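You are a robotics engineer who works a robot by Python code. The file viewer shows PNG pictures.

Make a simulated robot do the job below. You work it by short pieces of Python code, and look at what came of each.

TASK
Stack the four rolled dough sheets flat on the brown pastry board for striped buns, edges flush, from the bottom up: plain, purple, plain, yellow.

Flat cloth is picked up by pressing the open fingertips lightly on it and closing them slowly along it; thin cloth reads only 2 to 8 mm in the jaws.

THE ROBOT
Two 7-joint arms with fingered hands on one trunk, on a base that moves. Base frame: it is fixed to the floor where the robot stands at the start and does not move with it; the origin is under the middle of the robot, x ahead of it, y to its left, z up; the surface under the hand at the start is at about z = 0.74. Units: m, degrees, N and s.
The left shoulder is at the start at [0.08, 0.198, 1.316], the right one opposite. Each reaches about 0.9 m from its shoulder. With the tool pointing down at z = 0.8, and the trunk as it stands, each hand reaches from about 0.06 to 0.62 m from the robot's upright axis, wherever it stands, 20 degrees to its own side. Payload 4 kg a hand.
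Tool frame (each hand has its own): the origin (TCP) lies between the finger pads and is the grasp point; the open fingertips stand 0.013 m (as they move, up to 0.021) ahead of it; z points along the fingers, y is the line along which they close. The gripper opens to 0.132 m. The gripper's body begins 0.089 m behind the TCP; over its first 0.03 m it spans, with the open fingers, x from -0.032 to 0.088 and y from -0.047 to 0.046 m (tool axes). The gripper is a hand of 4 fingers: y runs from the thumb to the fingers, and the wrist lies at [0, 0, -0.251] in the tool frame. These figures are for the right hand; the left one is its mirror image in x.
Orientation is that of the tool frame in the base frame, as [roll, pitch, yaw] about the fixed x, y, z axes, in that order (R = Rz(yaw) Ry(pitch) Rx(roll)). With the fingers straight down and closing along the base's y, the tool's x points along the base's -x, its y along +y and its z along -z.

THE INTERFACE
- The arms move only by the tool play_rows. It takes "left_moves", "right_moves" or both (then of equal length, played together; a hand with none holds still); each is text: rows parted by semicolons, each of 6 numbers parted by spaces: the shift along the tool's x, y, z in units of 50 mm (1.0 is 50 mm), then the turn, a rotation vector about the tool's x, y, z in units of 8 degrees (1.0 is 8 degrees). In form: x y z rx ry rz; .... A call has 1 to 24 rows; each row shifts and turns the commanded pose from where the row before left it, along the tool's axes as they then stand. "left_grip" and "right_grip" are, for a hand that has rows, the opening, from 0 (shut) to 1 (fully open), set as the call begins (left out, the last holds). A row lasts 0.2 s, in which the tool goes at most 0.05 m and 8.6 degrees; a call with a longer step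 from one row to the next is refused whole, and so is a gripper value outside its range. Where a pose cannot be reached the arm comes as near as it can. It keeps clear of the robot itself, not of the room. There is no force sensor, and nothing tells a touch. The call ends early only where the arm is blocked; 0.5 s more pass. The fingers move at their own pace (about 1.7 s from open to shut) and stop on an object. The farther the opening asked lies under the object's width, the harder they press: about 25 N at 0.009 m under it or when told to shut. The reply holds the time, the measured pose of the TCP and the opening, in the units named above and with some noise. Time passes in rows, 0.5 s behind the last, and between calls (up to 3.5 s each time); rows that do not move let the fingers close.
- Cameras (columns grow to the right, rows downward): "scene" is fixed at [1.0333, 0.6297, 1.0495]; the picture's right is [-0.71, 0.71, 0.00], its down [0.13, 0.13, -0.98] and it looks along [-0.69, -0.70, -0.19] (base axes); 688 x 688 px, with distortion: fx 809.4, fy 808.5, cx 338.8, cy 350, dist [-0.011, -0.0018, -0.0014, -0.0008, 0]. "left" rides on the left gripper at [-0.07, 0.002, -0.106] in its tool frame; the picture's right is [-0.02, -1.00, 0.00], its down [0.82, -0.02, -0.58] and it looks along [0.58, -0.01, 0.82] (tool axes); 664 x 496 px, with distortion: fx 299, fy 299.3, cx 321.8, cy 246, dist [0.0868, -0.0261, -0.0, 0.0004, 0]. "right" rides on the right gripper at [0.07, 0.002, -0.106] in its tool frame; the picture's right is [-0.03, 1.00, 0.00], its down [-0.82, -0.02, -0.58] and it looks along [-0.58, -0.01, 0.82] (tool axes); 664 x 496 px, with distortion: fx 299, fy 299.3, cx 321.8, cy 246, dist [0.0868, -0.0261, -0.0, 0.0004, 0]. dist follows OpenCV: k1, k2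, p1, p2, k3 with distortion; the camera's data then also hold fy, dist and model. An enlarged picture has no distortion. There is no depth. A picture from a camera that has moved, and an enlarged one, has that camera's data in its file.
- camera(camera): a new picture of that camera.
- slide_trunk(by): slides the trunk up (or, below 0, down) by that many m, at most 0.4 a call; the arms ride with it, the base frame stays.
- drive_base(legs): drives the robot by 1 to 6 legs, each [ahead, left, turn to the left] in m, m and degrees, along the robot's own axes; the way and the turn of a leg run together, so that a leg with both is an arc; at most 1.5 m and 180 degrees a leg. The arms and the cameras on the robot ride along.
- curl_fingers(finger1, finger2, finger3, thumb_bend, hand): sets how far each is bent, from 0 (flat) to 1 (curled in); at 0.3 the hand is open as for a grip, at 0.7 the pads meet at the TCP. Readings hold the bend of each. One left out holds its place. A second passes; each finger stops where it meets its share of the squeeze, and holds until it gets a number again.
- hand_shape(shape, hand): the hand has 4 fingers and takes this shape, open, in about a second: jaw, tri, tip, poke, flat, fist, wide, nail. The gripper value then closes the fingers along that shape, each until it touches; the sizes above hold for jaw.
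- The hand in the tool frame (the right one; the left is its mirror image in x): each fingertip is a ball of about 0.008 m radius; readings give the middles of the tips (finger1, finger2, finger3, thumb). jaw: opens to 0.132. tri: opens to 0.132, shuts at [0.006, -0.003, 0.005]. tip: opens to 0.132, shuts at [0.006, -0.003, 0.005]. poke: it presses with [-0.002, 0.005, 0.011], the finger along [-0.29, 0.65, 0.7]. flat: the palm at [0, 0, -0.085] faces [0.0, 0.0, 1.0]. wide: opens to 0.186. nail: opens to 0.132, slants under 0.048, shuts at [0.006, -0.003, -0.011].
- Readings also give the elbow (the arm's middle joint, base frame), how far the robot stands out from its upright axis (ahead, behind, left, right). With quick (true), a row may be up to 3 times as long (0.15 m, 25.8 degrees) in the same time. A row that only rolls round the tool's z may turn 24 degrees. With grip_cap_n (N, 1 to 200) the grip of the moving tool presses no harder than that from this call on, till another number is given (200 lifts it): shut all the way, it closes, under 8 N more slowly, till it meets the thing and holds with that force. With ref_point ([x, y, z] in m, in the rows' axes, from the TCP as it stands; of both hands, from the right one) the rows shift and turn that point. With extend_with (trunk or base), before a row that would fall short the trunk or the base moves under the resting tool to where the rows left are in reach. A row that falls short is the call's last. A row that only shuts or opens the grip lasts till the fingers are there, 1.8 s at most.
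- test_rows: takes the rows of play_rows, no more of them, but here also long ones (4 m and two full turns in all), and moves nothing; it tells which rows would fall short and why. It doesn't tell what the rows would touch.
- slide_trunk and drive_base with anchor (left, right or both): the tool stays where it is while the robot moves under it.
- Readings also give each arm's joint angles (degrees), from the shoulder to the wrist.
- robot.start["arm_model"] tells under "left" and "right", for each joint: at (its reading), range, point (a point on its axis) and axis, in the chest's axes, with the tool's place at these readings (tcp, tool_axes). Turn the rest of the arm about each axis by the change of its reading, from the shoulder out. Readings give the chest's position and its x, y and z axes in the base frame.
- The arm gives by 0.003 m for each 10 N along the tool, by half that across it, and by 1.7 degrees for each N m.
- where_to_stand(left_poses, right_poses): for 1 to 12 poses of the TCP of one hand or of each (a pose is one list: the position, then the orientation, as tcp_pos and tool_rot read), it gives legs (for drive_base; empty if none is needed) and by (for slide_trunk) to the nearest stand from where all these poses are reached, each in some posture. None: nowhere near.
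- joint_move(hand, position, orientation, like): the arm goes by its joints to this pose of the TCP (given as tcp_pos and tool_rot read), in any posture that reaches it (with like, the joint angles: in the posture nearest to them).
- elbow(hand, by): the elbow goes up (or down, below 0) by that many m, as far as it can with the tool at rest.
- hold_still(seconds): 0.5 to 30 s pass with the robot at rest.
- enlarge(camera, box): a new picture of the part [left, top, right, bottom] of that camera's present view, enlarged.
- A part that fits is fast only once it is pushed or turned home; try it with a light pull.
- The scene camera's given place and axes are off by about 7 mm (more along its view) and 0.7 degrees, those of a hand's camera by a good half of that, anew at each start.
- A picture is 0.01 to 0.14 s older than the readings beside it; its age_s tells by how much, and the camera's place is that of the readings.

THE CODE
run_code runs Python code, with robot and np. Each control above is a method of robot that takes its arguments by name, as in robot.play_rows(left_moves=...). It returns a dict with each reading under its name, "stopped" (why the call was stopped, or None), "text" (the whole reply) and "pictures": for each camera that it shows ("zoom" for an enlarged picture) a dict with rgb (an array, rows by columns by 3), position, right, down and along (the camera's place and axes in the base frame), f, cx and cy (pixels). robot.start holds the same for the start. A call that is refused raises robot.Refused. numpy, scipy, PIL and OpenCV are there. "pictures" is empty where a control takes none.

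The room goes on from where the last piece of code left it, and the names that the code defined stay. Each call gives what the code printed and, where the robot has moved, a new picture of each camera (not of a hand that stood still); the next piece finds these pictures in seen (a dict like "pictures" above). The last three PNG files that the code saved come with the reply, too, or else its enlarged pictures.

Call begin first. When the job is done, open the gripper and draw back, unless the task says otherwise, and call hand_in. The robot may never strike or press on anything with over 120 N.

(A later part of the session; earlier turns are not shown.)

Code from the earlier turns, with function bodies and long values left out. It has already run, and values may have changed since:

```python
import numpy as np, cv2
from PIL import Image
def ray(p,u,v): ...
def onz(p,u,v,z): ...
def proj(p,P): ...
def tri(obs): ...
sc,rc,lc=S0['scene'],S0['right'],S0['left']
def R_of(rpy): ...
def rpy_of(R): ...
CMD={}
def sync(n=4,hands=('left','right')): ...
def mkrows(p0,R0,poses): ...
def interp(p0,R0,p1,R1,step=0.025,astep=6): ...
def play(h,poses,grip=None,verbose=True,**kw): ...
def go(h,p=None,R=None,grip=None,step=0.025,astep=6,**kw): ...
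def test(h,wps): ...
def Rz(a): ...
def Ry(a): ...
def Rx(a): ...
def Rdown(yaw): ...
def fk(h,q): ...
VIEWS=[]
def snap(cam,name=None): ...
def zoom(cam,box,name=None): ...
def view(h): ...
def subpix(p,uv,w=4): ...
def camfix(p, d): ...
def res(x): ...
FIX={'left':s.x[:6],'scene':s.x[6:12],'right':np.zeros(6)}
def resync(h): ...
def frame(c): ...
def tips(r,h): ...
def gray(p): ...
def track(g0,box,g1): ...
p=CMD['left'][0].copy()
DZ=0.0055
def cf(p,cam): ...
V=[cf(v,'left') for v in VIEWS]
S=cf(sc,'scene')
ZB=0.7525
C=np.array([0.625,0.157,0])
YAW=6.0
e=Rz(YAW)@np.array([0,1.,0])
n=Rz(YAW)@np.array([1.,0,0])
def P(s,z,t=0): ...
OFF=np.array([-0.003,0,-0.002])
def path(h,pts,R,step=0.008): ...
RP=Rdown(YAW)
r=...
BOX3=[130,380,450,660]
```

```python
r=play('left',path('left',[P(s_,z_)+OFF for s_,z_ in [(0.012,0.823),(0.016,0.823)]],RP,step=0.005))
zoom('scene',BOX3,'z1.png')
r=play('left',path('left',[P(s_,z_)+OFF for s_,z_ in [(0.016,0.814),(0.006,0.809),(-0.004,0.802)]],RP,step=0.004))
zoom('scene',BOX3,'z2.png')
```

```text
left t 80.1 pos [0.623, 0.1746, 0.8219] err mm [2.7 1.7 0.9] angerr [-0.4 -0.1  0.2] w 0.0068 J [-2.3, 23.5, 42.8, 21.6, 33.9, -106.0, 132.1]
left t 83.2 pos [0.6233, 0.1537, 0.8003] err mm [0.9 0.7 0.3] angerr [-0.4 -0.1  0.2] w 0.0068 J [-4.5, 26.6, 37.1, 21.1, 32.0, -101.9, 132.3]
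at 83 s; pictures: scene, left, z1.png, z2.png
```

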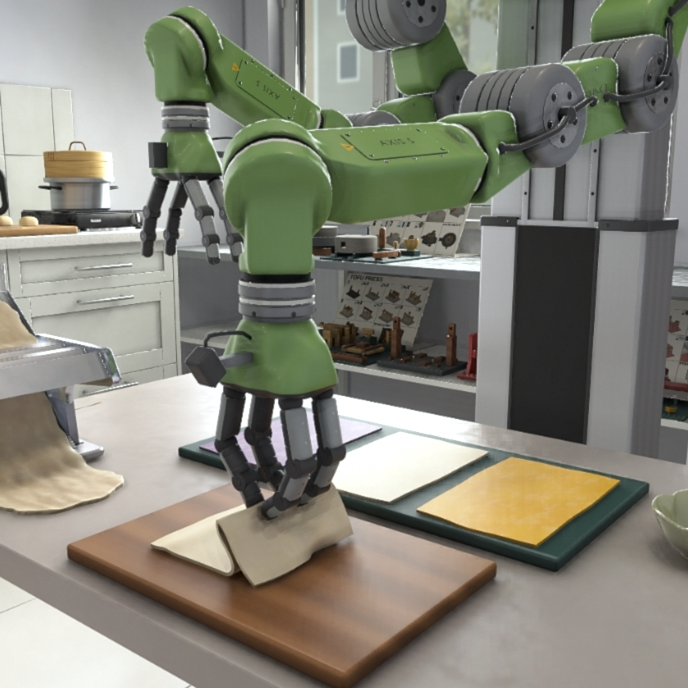

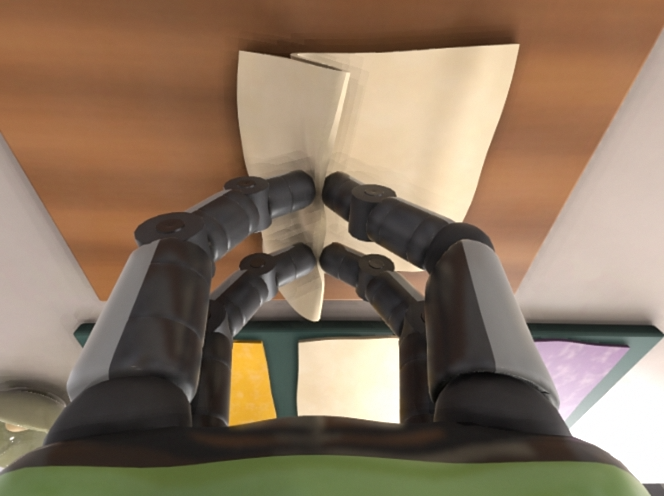

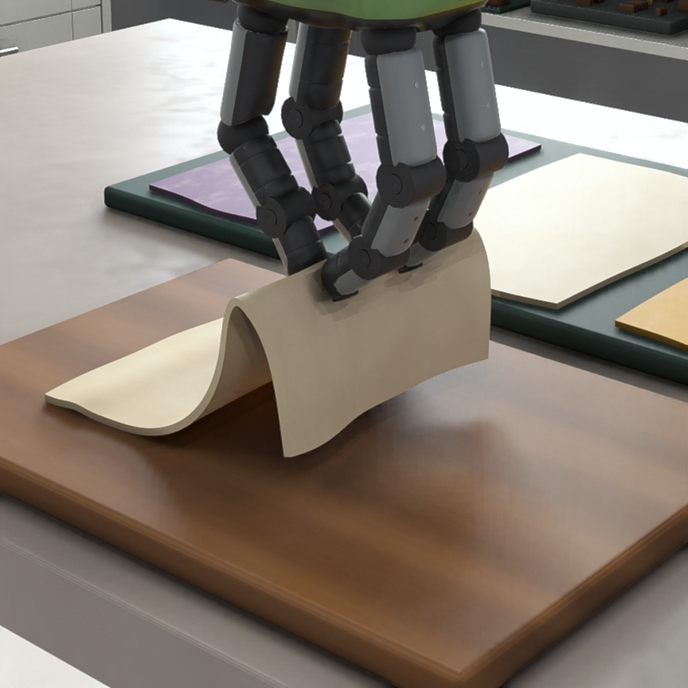

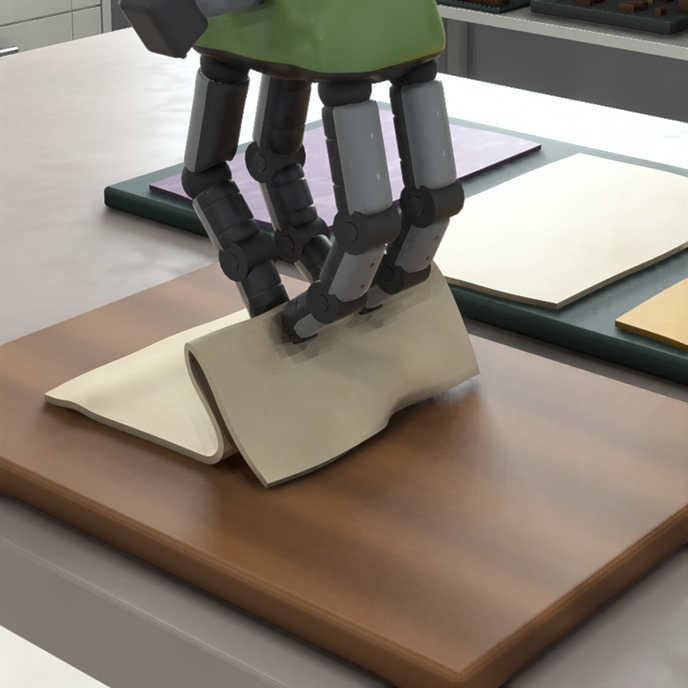

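```python
r=play('left',path('left',[P(s_,z_)+OFF for s_,z_ in [(-0.016,0.793),(-0.024,0.783)]],RP,step=0.004))
print(r['left_fingertips'])
zoom('scene',[140,450,380,630],'z1.png')
```

```text
left t 85.2 pos [0.627, 0.1347, 0.7814] err mm [2.5 1.6 0.4] angerr [-0.3 -0.2  0.2] w 0.0068 J [-6.5, 31.0, 30.8, 19.3, 29.8, -96.9, 132.1]
[[-0.0179, 0.0085, 0.0029], [0.0187, 0.0076, 0.0028], [0.0183, -0.0091, 0.0038], [-0.0179, -0.0088, 0.0032]]
at 85 s; pictures: scene, left, z1.png
```

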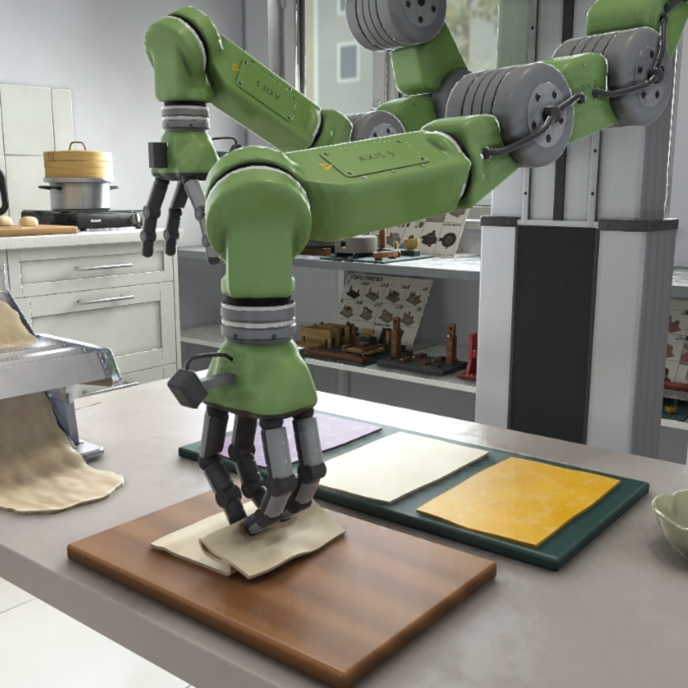

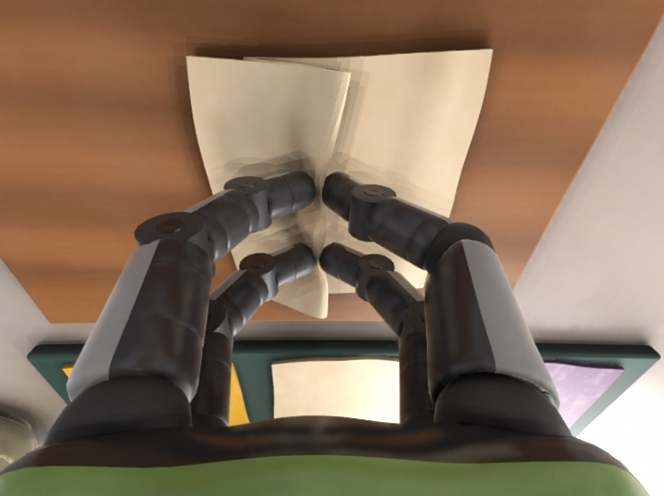

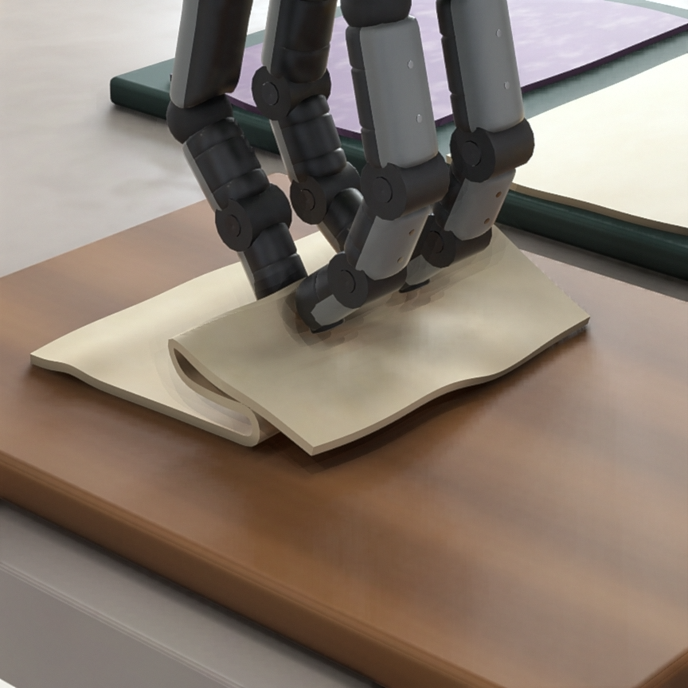

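```python
r=play('left',path('left',[P(s_,z_)+OFF for s_,z_ in [(-0.012,0.780),(0.008,0.779)]],RP,step=0.004))
BOX3=[130,430,430,650]
zoom('scene',BOX3,'z1.png')
r=play('left',path('left',[P(s_,z_)+OFF for s_,z_ in [(0.028,0.776),(0.040,0.772)]],RP,step=0.004))
zoom('scene',BOX3,'z2.png')
```

```text
left t 87.6 pos [0.6205, 0.1657, 0.7782] err mm [-0.7  0.7  1.2] angerr [-0.4 -0.1  0.2] w 0.0068 J [-3.3, 27.9, 33.2, 20.5, 30.1, -97.6, 129.2]
left t 90.0 pos [0.6201, 0.1929, 0.7731] err mm [ 2.3 -3.9  3.1] angerr [-0.5 -0.5  0.3] w 0.0073 J [-0.1, 27.4, 32.9, 20.9, 29.9, -96.8, 125.6]
at 90 s; pictures: scene, left, z1.png, z2.png
```

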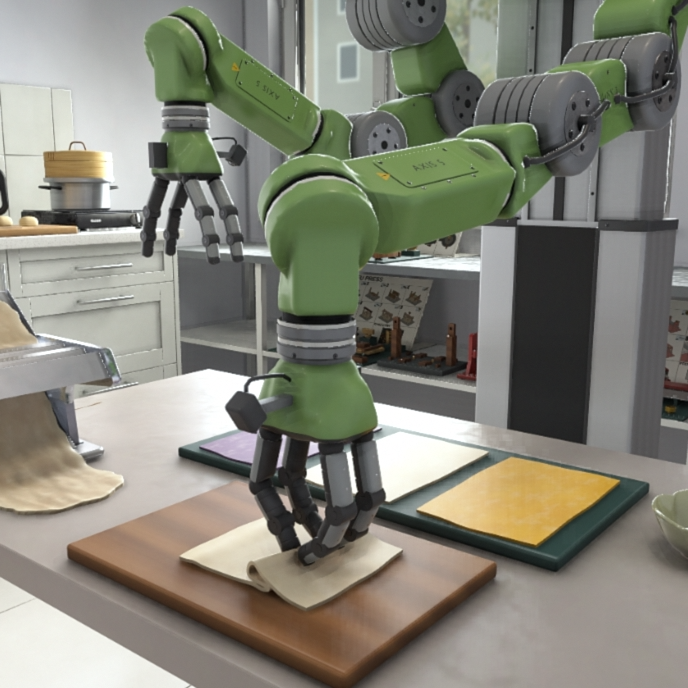

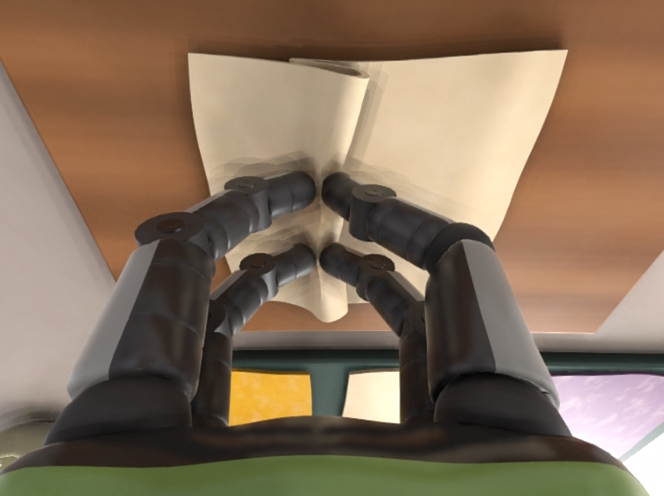

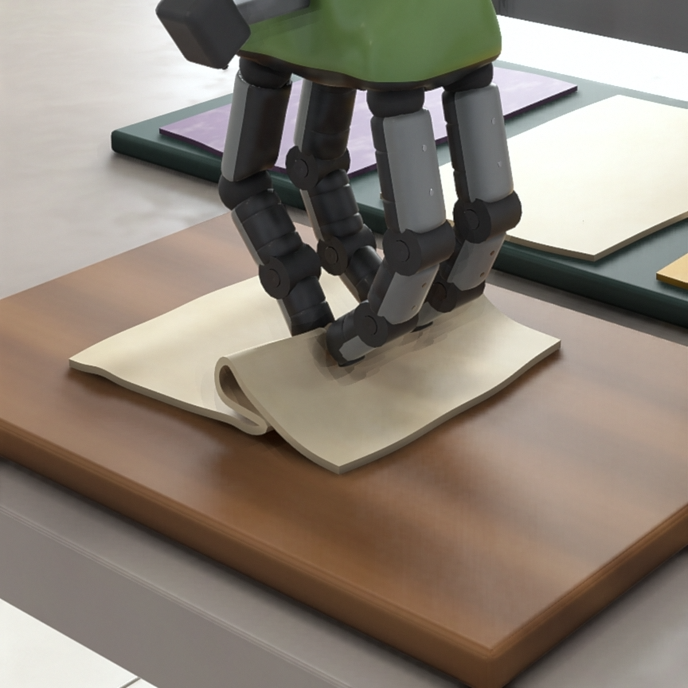

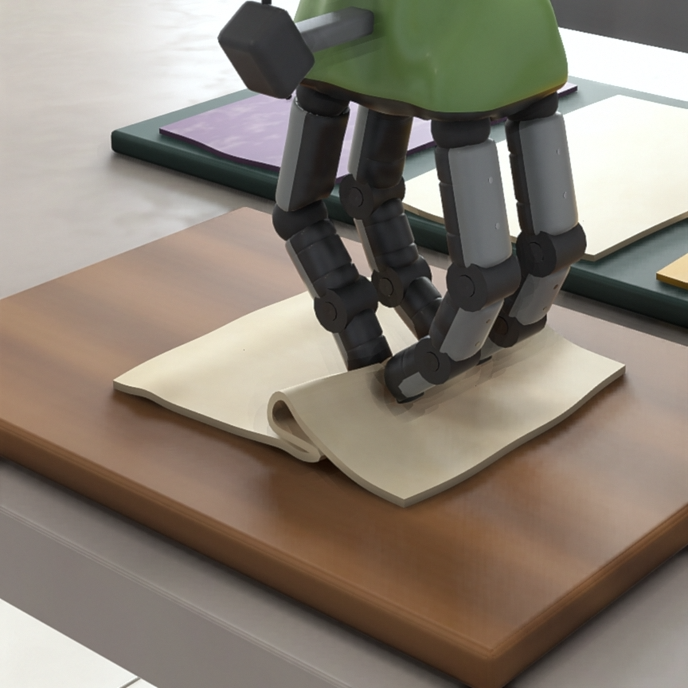

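```python
r=play('left',path('left',[P(s_,z_)+OFF for s_,z_ in [(0.038,0.780),(0.040,0.788)]],RP,step=0.003))
zoom('scene',BOX3,'z1.png')
```

```text
left t 91.5 pos [0.6201, 0.1939, 0.7852] err mm [ 2.3 -2.9 -0.8] angerr [-0.4 -0.2  0.2] w 0.007 J [0.0, 25.4, 36.6, 21.3, 31.1, -99.8, 126.9]
at 92 s; pictures: scene, left, z1.png
```

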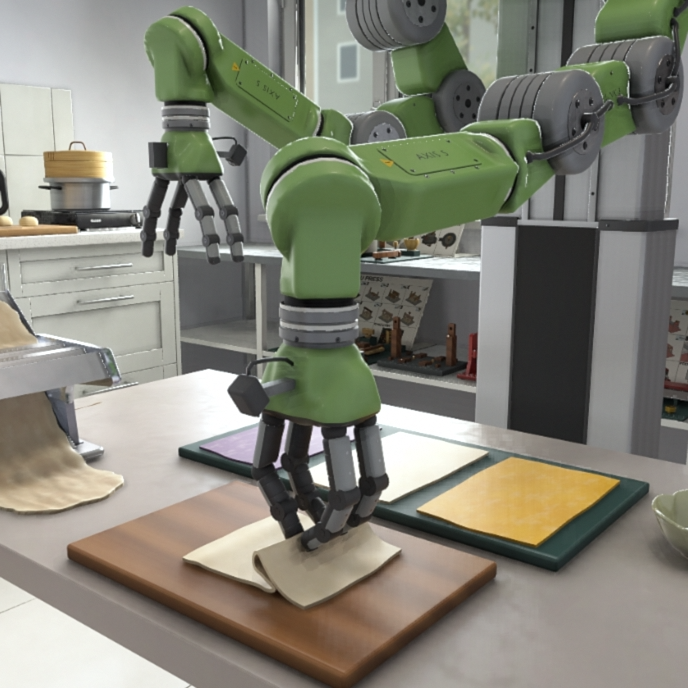

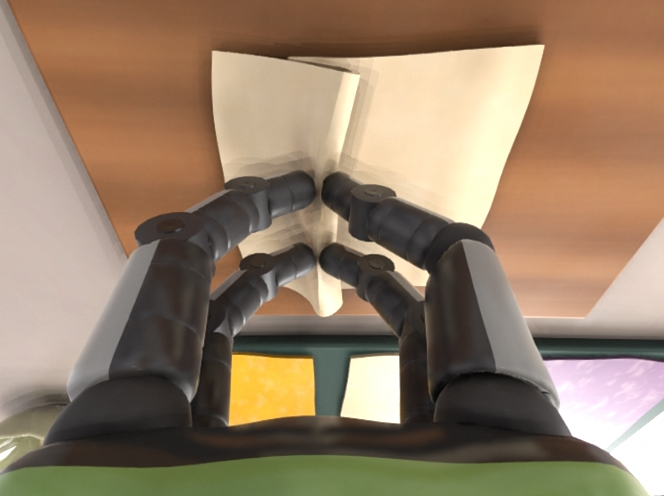

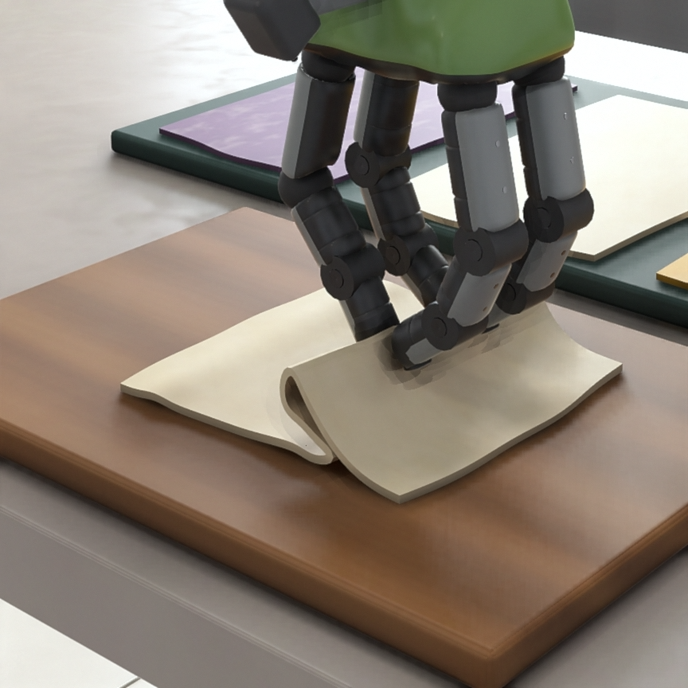

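```python
r=play('left',path('left',[P(s_,z_)+OFF for s_,z_ in [(0.045,0.794),(0.053,0.798),(0.060,0.798)]],RP,step=0.003))
BOX3=[150,440,450,660]
zoom('scene',BOX3,'z1.png')
```

```text
left t 93.6 pos [0.6175, 0.2168, 0.7958] err mm [ 1.8  0.1 -0.2] angerr [-0.4 -0.2  0.2] w 0.007 J [2.3, 23.5, 39.8, 21.9, 32.3, -102.4, 125.7]
at 94 s; pictures: scene, left, z1.png
```

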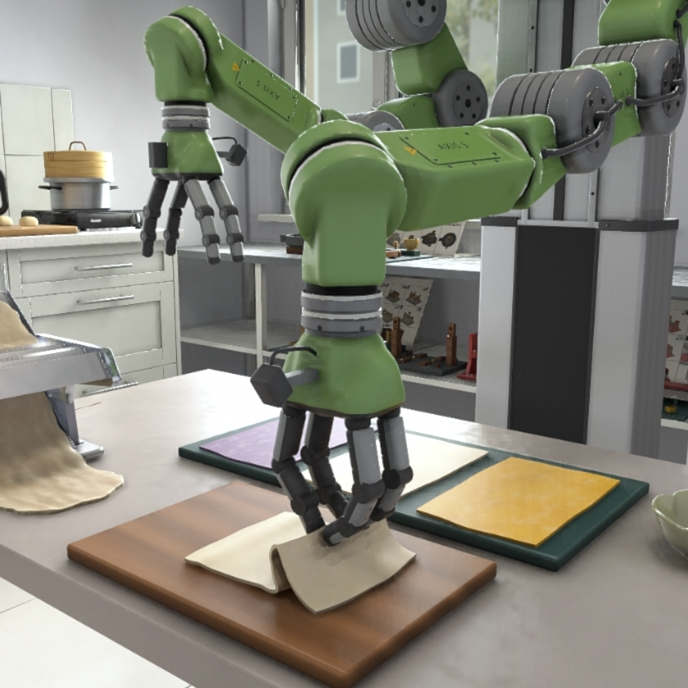

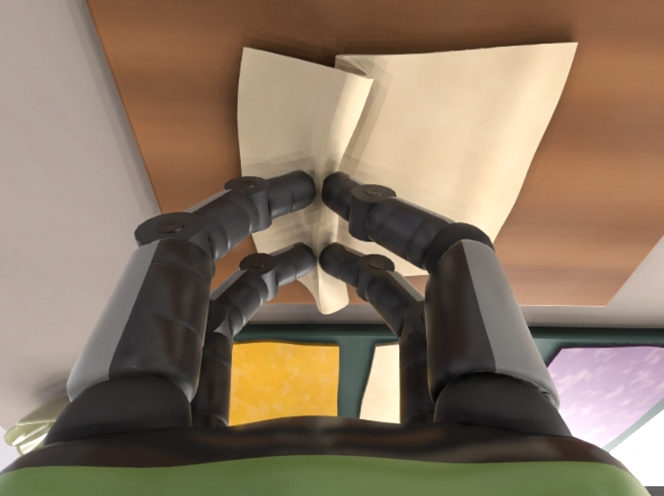

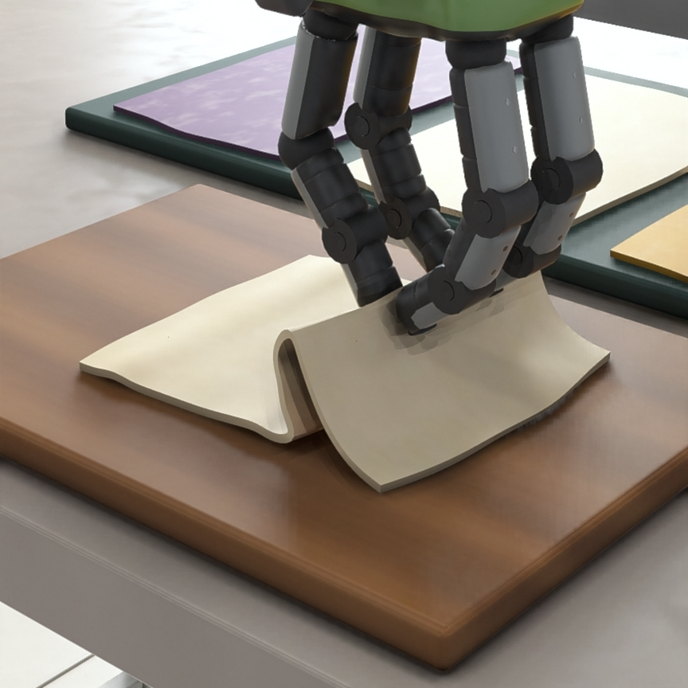

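```python
r=play('left',path('left',[P(s_,z_)+OFF for s_,z_ in [(0.070,0.794),(0.078,0.786),(0.083,0.776)]],RP,step=0.003))
BOX3=[170,460,470,670]
zoom('scene',BOX3,'z1.png')
```

```text
left t 96.3 pos [0.6147, 0.2386, 0.7748] err mm [ 1.4 -0.9  0.8] angerr [-0.4 -0.2  0.2] w 0.007 J [4.7, 25.6, 34.9, 21.3, 30.3, -98.0, 121.4]
at 96 s; pictures: scene, left, z1.png
```

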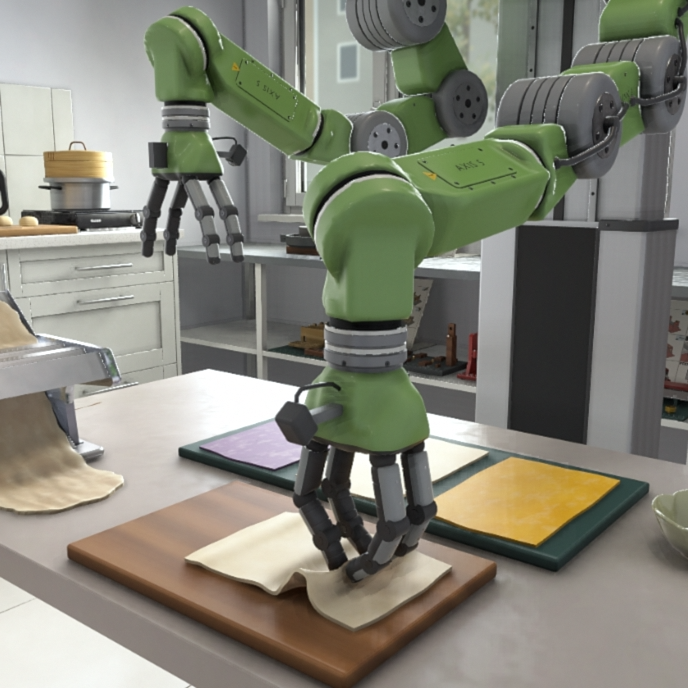

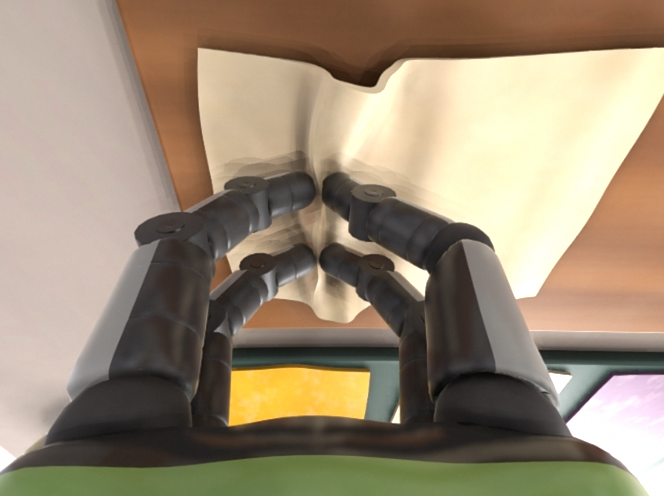

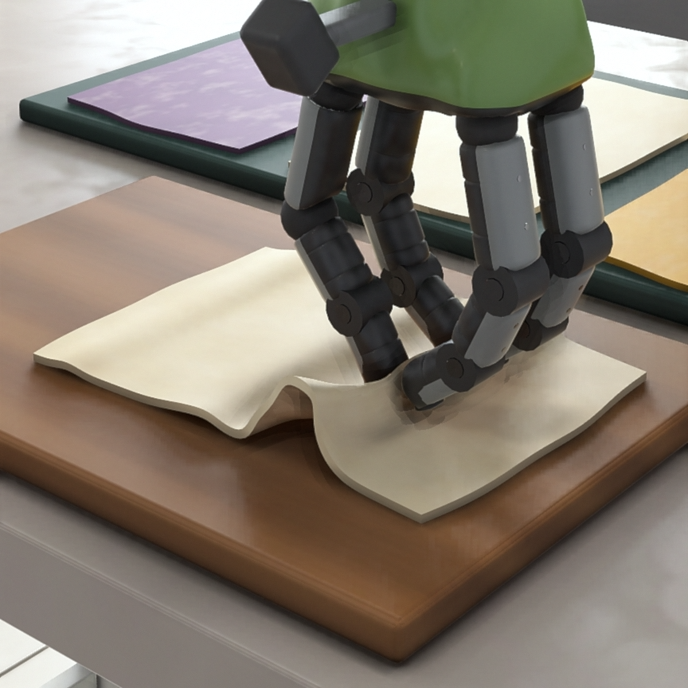

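```python
r=go('left',grip=0.3,grip_cap_n=200)
r=go('left',CMD['left'][0]+[0,0,0.02],step=0.005)
r=go('left',P(0.04,0.86,0.0),step=0.015,grip=1.0)
zoom('scene',BOX3,'z1.png')
robot.hold_still(seconds=5)
zoom('scene',BOX3,'z2.png')
```

```text
left t 97.6 pos [0.6147, 0.2387, 0.7748] err mm [ 1.4 -0.8  0.8] angerr [-0.4 -0.2  0.3] w 0.0405 J [4.7, 25.6, 35.0, 21.3, 30.3, -98.0, 121.4]
left t 99.0 pos [0.614, 0.2395, 0.7931] err mm [ 0.7 -0.  -0.9] angerr [-0.4 -0.3  0.3] w 0.0403 J [4.7, 23.4, 39.6, 21.7, 32.0, -101.7, 123.1]
left t 100.7 pos [0.6202, 0.1975, 0.8601] err mm [-0.6  0.7  0.1] angerr [-0.4 -0.   0.2] w 0.1304 J [0.1, 21.4, 51.4, 18.6, 36.4, -111.1, 132.2]
at 106 s; pictures: scene, left, z1.png, z2.png
```

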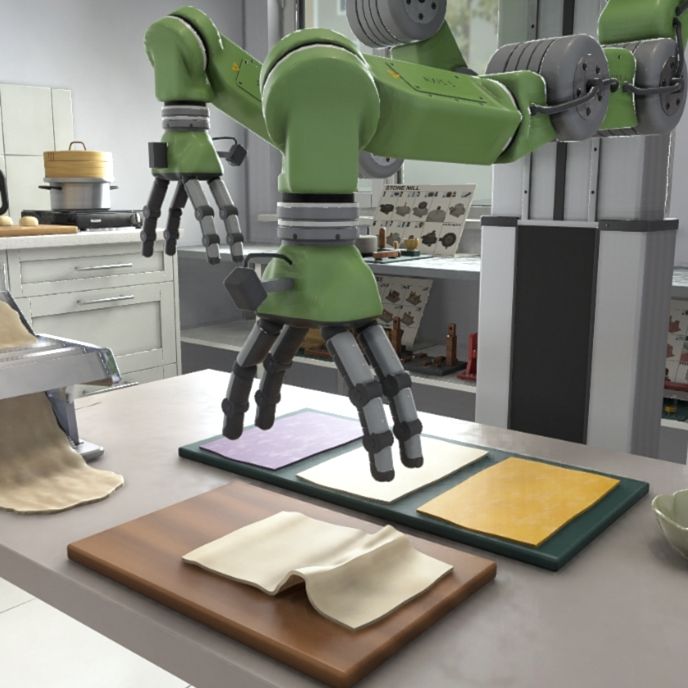

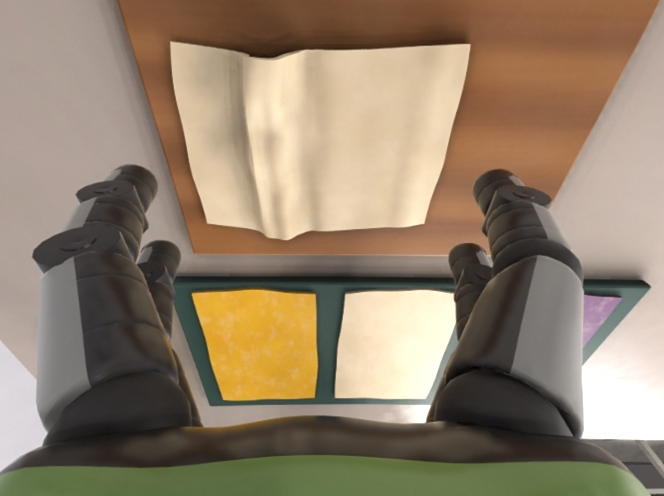

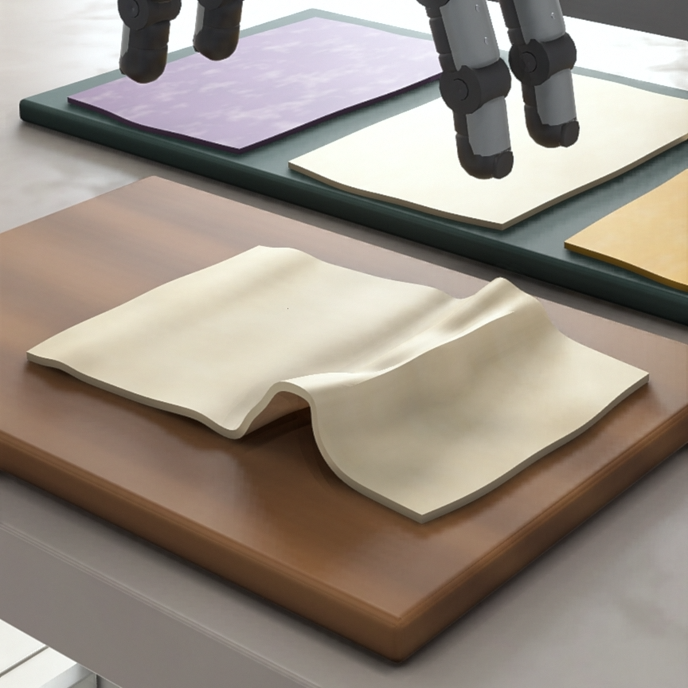

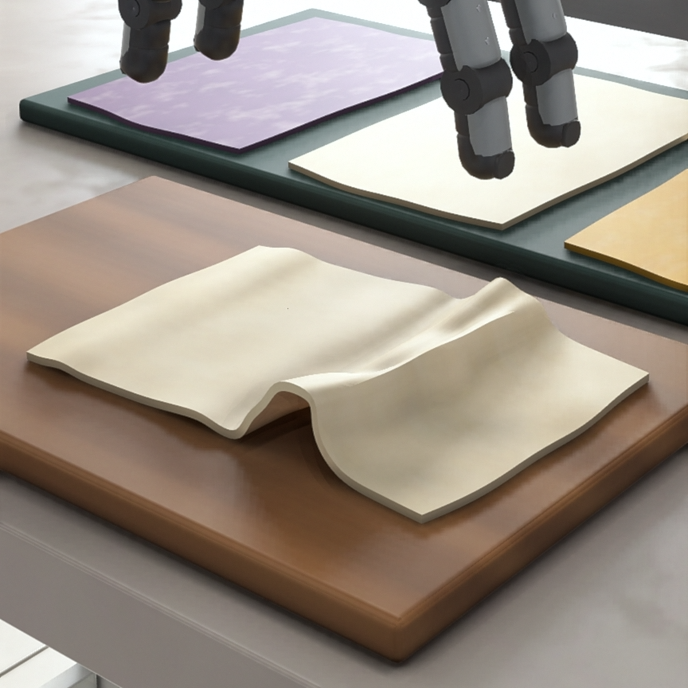

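```python
def ortho(q,z,srange=(-0.16,0.16),trange=(-0.11,0.11),ppm=3000,grid=0.02,org=None,ax=None):
    # picture: right = +s (e), down = +t (n): a true view from above
    o=C if org is None else org; ee,nn=(e,n) if ax is None else ax
    ss=np.arange(srange[0],srange[1],1/ppm); tt=np.arange(trange[0],trange[1],1/ppm)
    SS,TT=np.meshgrid(ss,tt)
    Pw=np.array([o[0],o[1],z])+SS.reshape(-1,1)*ee+TT.reshape(-1,1)*nn
    uv=proj(q,Pw).astype(np.float32).reshape(len(tt),len(ss),2)
    im=cv2.remap(q['rgb'],uv[...,0],uv[...,1],cv2.INTER_CUBIC)
    if grid:
        ov=im.copy()
        for k in range(int(np.ceil(srange[0]/grid)),int(srange[1]/grid)+1):
            x=int(round((k*grid-srange[0])*ppm)); cv2.line(ov,(x,0),(x,len(tt)),(0,255,255),1); cv2.putText(im,'%d'%round(k*grid*1000),(x+2,12),0,0.4,(0,0,255),1);cv2.putText(ov,'%d'%round(k*grid*1000),(x+2,12),0,0.4,(0,0,255),1)
        for k in range(int(np.ceil(trange[0]/grid)),int(trange[1]/grid)+1):
            y=int(round((k*grid-trange[0])*ppm)); cv2.line(ov,(0,y),(len(ss),y),(0,255,255),1); cv2.putText(im,'%d'%round(k*grid*1000),(2,y-2),0,0.4,(0,0,255),1);cv2.putText(ov,'%d'%round(k*grid*1000),(2,y-2),0,0.4,(0,0,255),1)
        im=cv2.addWeighted(im,0.7,ov,0.3,0)
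    return im
def st(Pw): Pw=np.array(Pw); return np.array([(Pw-C)@e,(Pw-C)@n,Pw[2]])
zl=cf(zoom('left',[140,10,500,280]),'left')
Image.fromarray(zl['rgb']).save('z1.png')
Image.fromarray(ortho(zl,ZB+0.003)).save('o1.png')
zs=cf(zoom('scene',[60,440,510,688]),'scene')
Image.fromarray(ortho(zs,ZB+0.003)).save('o2.png')
```

```text
at 106 s; pictures: z1.png, o1.png, o2.png
```

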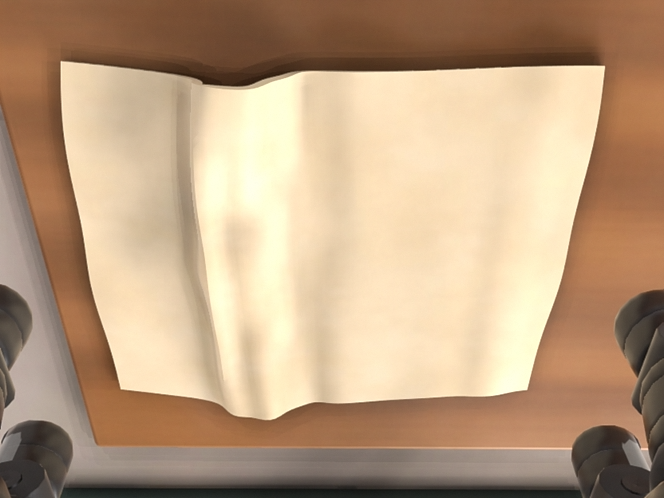

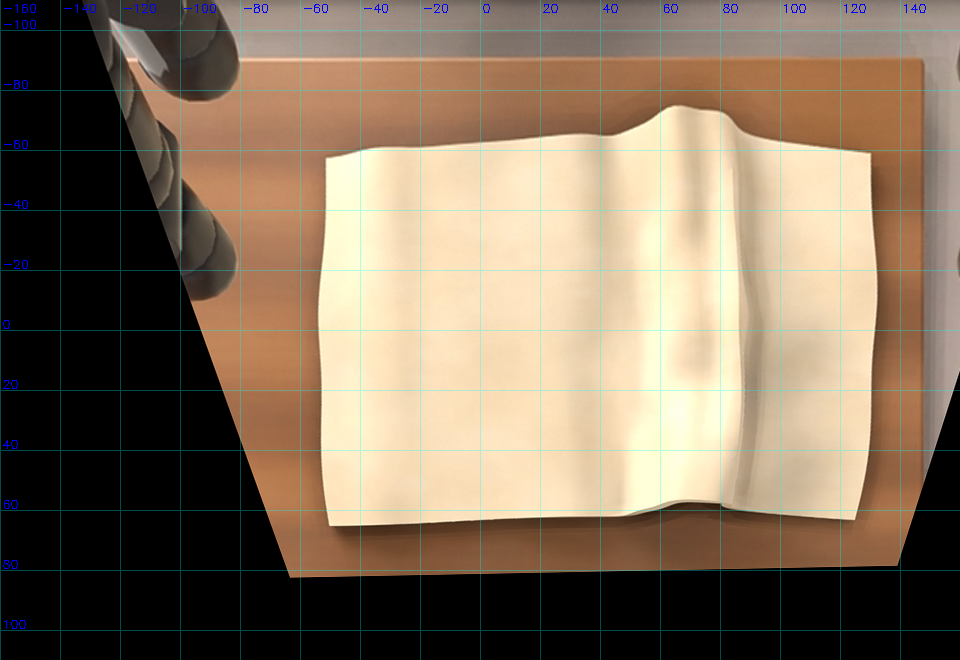

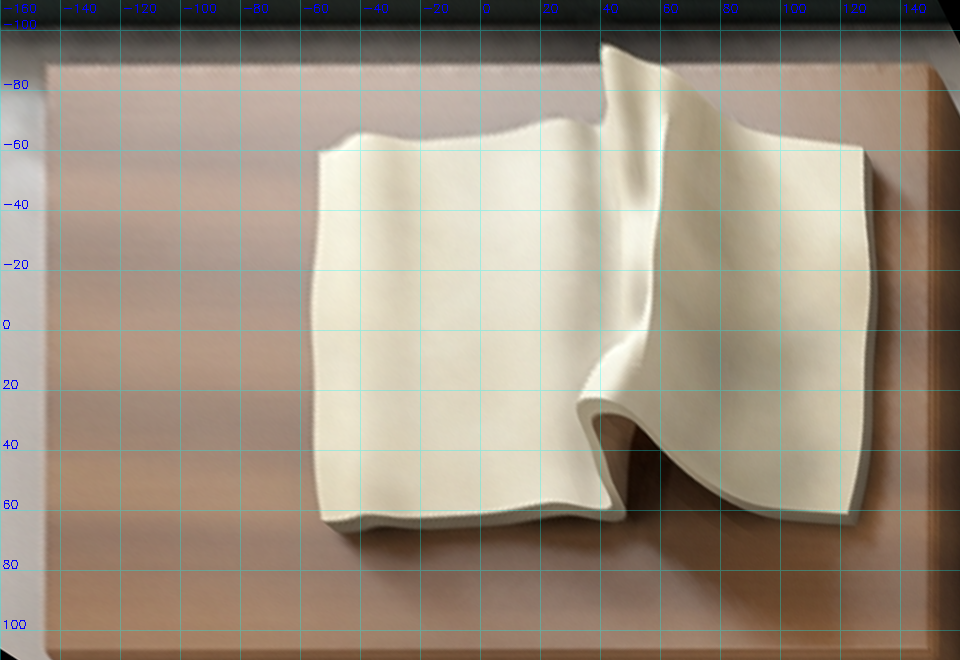

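```python
def Pc(s,z,t=0): return P(s,z,t)+np.array([-0.001,0,0])
r=go('left',Pc(0.075,0.80),grip=0.47,step=0.015)
r=go('left',Pc(0.075,0.775),step=0.008);print(r['left_fingertips'])
r=go('left',Pc(0.075,0.7665),step=0.003);print(r['left_fingertips'])
zoom('scene',BOX3,'z1.png')
r=go('left',Pc(0.071,0.7665),grip=0.62,step=0.002);print(r['left_fingertips'])
zoom('scene',BOX3,'z2.png')
```

```text
left t 107.2 pos [0.6163, 0.2312, 0.7987] err mm [ 0.1 -0.4 -1.3] angerr [-0.4 -0.   0.3] w 0.0595 J [3.9, 24.0, 40.7, 19.1, 31.5, -100.6, 123.4]
left t 108.6 pos [0.6167, 0.2302, 0.7744] err mm [ 0.5 -1.4 -0.6] angerr [-0.4  0.1  0.3] w 0.0612 J [3.8, 26.7, 35.0, 18.3, 29.3, -95.7, 121.3]
[[-0.0175, 0.0384, 0.005], [0.0181, 0.0377, 0.0055], [0.0183, -0.0383, 0.0039], [-0.0187, -0.0381, 0.004]]
left t 109.5 pos [0.6181, 0.2306, 0.7715] err mm [ 1.9 -1.   5. ] angerr [ 0.  -0.2  0.3] w 0.0615 J [3.6, 28.2, 33.0, 17.9, 28.3, -94.2, 121.0]
[[-0.0175, 0.0384, 0.005], [0.0179, 0.0385, 0.0059], [0.0183, -0.0383, 0.0039], [-0.0187, -0.0381, 0.004]]
left t 110.6 pos [0.6183, 0.227, 0.7697] err mm [ 1.7 -0.6  3.2] angerr [-0.2 -0.4  0.3] w 0.0852 J [3.2, 28.3, 33.0, 17.8, 28.4, -94.1, 121.3]
[[-0.0177, 0.0552, 0.0052], [0.0179, 0.0509, 0.0047], [0.0178, -0.0521, 0.0043], [-0.0183, -0.0495, 0.0053]]
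at 111 s; pictures: scene, left, z1.png, z2.png
```

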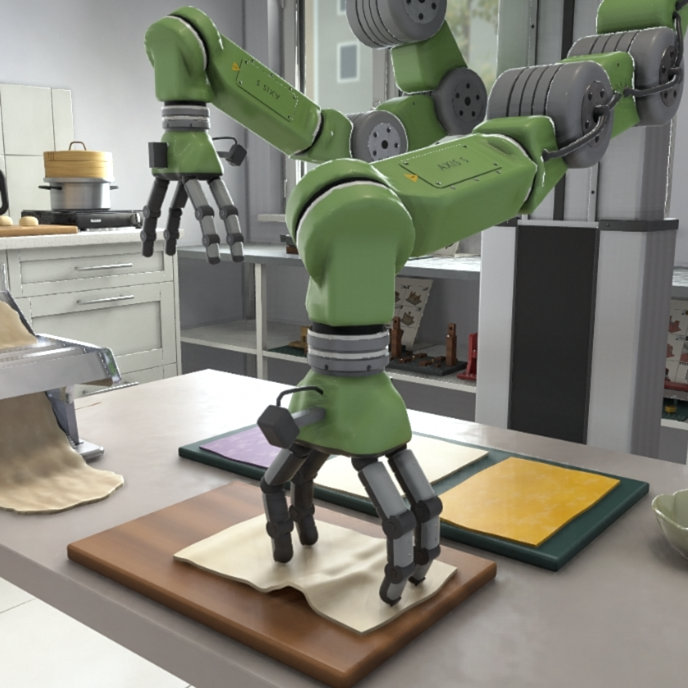

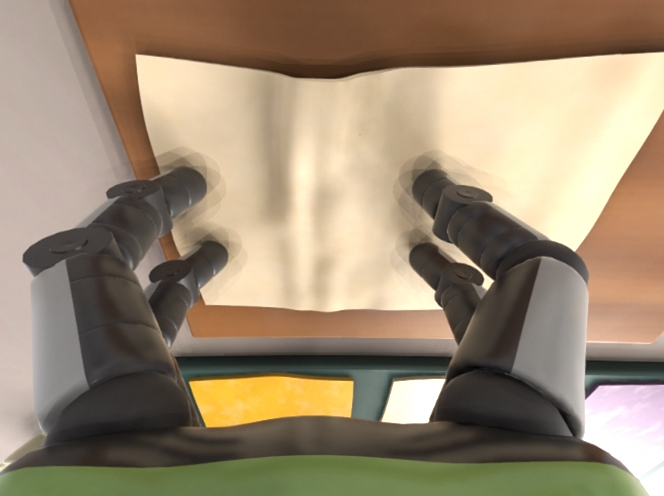

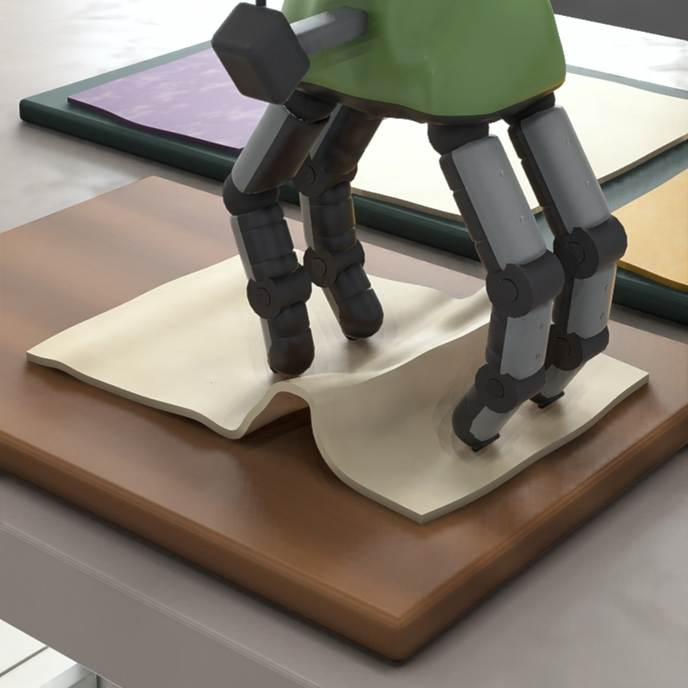

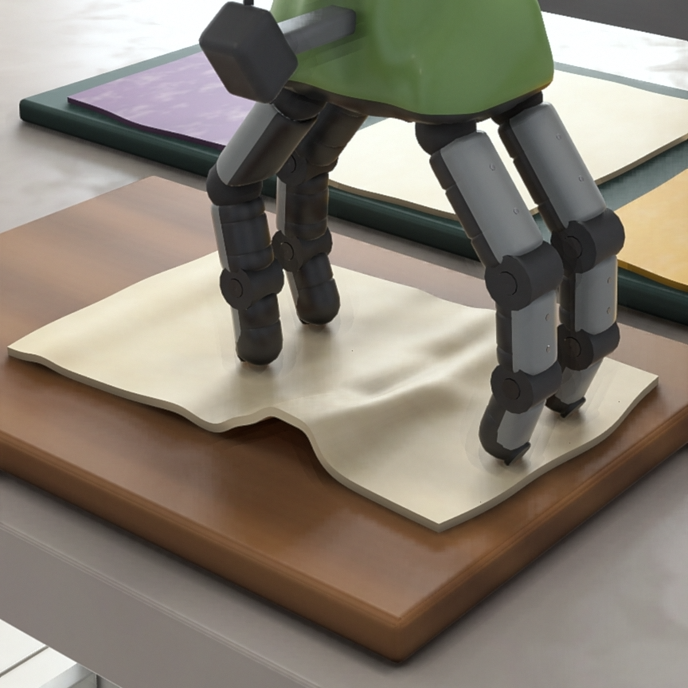

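```python
ZB=0.7545
r=go('left',Pc(0.071,0.785),step=0.006)
r=go('left',Pc(0.04,0.86,0.0),step=0.015,grip=1.0)
zl=cf(zoom('left',[120,10,520,300]),'left')
Image.fromarray(ortho(zl,ZB+0.003)).save('o1.png')
zoom('scene',[150,470,490,670],'z1.png')
```

```text
left t 111.9 pos [0.6185, 0.2285, 0.7836] err mm [ 1.9  0.9 -1.4] angerr [-0.2 -0.3  0.3] w 0.0797 J [3.3, 25.7, 37.6, 18.2, 29.9, -97.5, 122.6]
left t 113.5 pos [0.6218, 0.1968, 0.8605] err mm [2.  0.  0.5] angerr [-0.2 -0.3  0.3] w 0.1318 J [0.0, 21.0, 52.3, 18.2, 36.2, -111.1, 132.4]
at 114 s; pictures: scene, left, o1.png, z1.png
```

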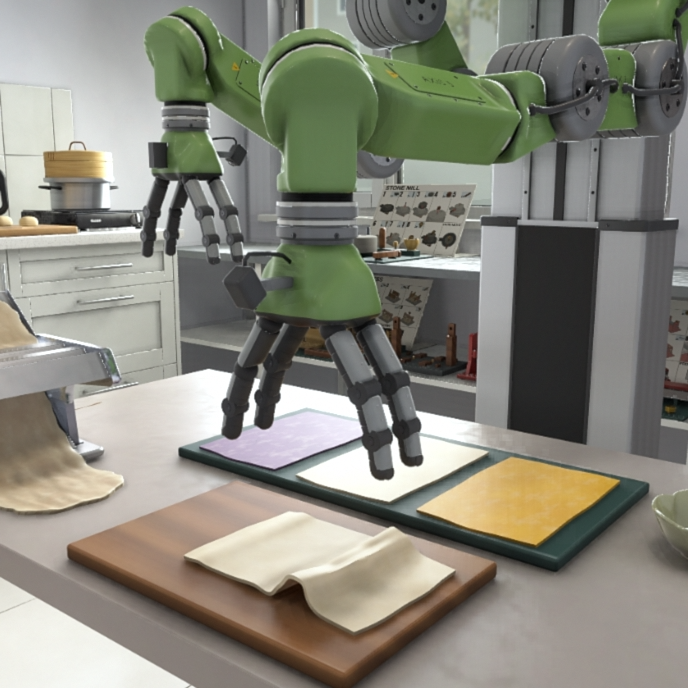

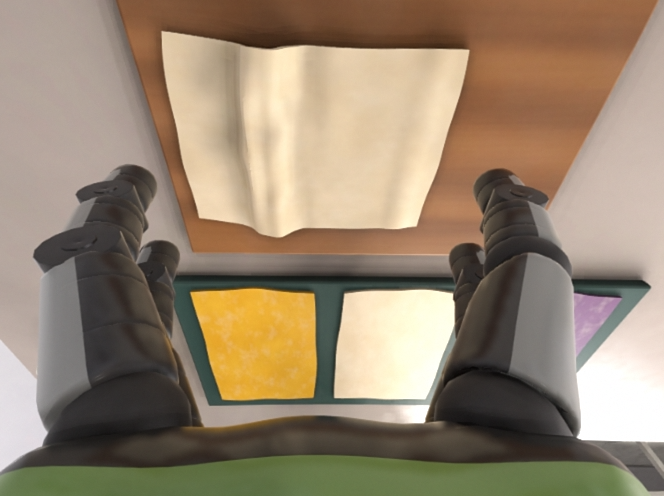

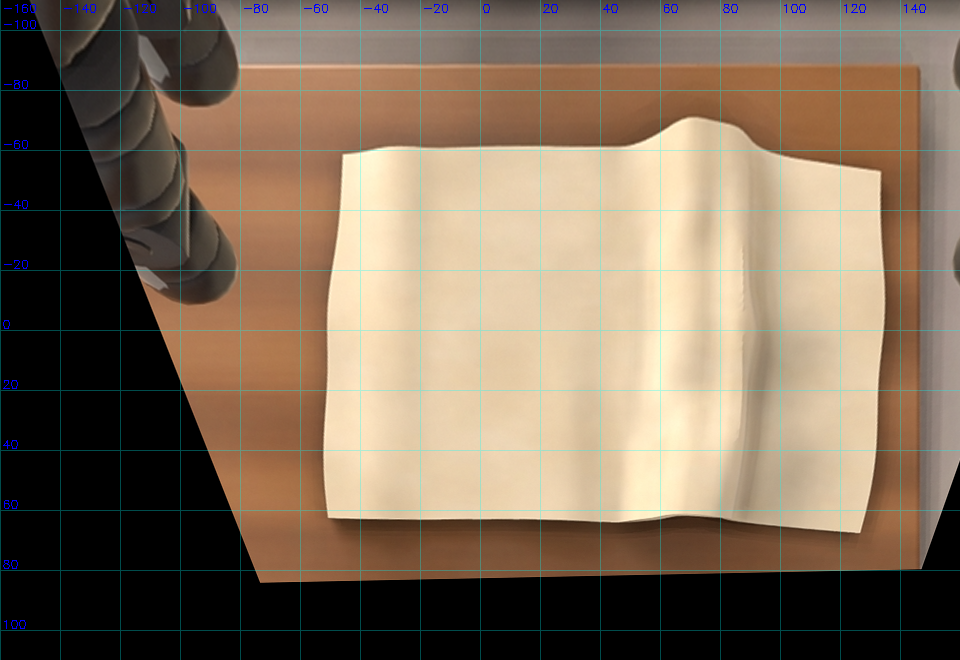

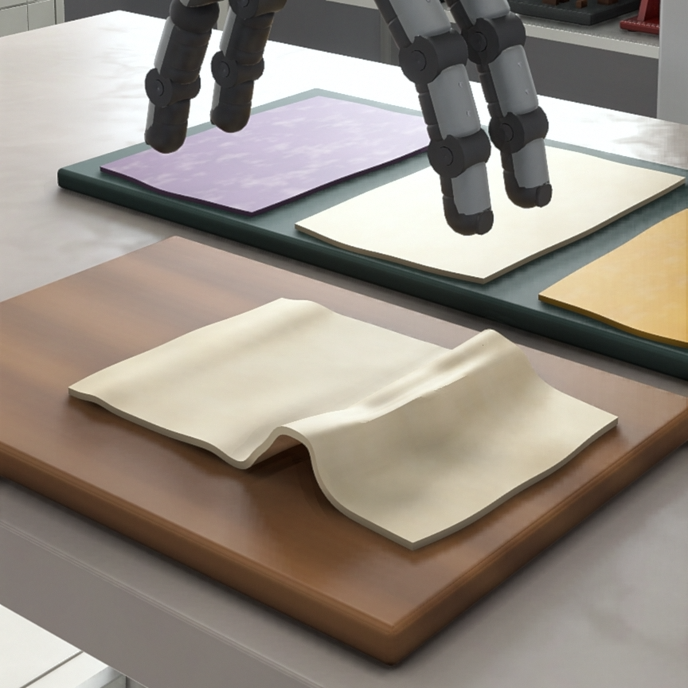

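```python
import time
r=go('left',Pc(0.076,0.80,0.003),grip=0.47,step=0.015)
r=go('left',Pc(0.076,0.776,0.003),step=0.008)
r=go('left',Pc(0.076,0.768,0.003),step=0.003)
r=go('left',Pc(0.070,0.768,0.003),grip=0.62,step=0.002);print(r['left_fingertips'])
BOX3=[150,470,490,670]
zoom('scene',BOX3,'z1.png')
t0=time.time()
robot.hold_still(seconds=30);print(time.time()-t0)
zoom('scene',BOX3,'z2.png')
r=go('left',Pc(0.070,0.79,0.003),step=0.004)
r=go('left',Pc(0.04,0.86,0.0),step=0.015,grip=1.0)
zoom('scene',BOX3,'z3.png')
```

```text
left t 115.1 pos [0.62, 0.2332, 0.8012] err mm [1.  0.3 1.2] angerr [-0.2 -0.1  0.3] w 0.0609 J [4.0, 25.0, 40.6, 18.3, 31.3, -100.7, 123.4]
left t 116.4 pos [0.6213, 0.2337, 0.7766] err mm [2.3 0.8 0.6] angerr [-0.2 -0.1  0.3] w 0.0613 J [3.9, 28.4, 34.1, 17.4, 29.0, -95.4, 121.2]
left t 117.4 pos [0.6207, 0.2339, 0.7702] err mm [1.7 1.  2.2] angerr [-0.1 -0.2  0.3] w 0.0613 J [3.9, 29.2, 32.4, 17.3, 28.3, -93.9, 120.5]
left t 118.5 pos [0.6225, 0.2262, 0.77] err mm [ 2.8 -0.7  2. ] angerr [-0.1 -0.2  0.2] w 0.0864 J [3.1, 29.6, 32.1, 17.0, 28.2, -93.7, 121.2]
[[-0.0174, 0.0522, 0.004], [0.0183, 0.0523, 0.0053], [0.0184, -0.0514, 0.0051], [-0.0185, -0.0455, 0.0039]]
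154.26901149749756
left t 150.8 pos [0.6215, 0.2264, 0.7911] err mm [ 1.8 -0.5  1.1] angerr [-0.2 -0.2  0.3] w 0.0818 J [3.1, 26.6, 38.1, 17.3, 30.1, -98.0, 123.1]
left t 152.3 pos [0.6203, 0.1976, 0.8615] err mm [0.5 0.8 1.5] angerr [-0.2 -0.2  0.3] w 0.1307 J [0.1, 21.0, 52.7, 17.7, 36.2, -111.1, 132.3]
at 152 s; pictures: scene, z1.png, z2.png, z3.png
```

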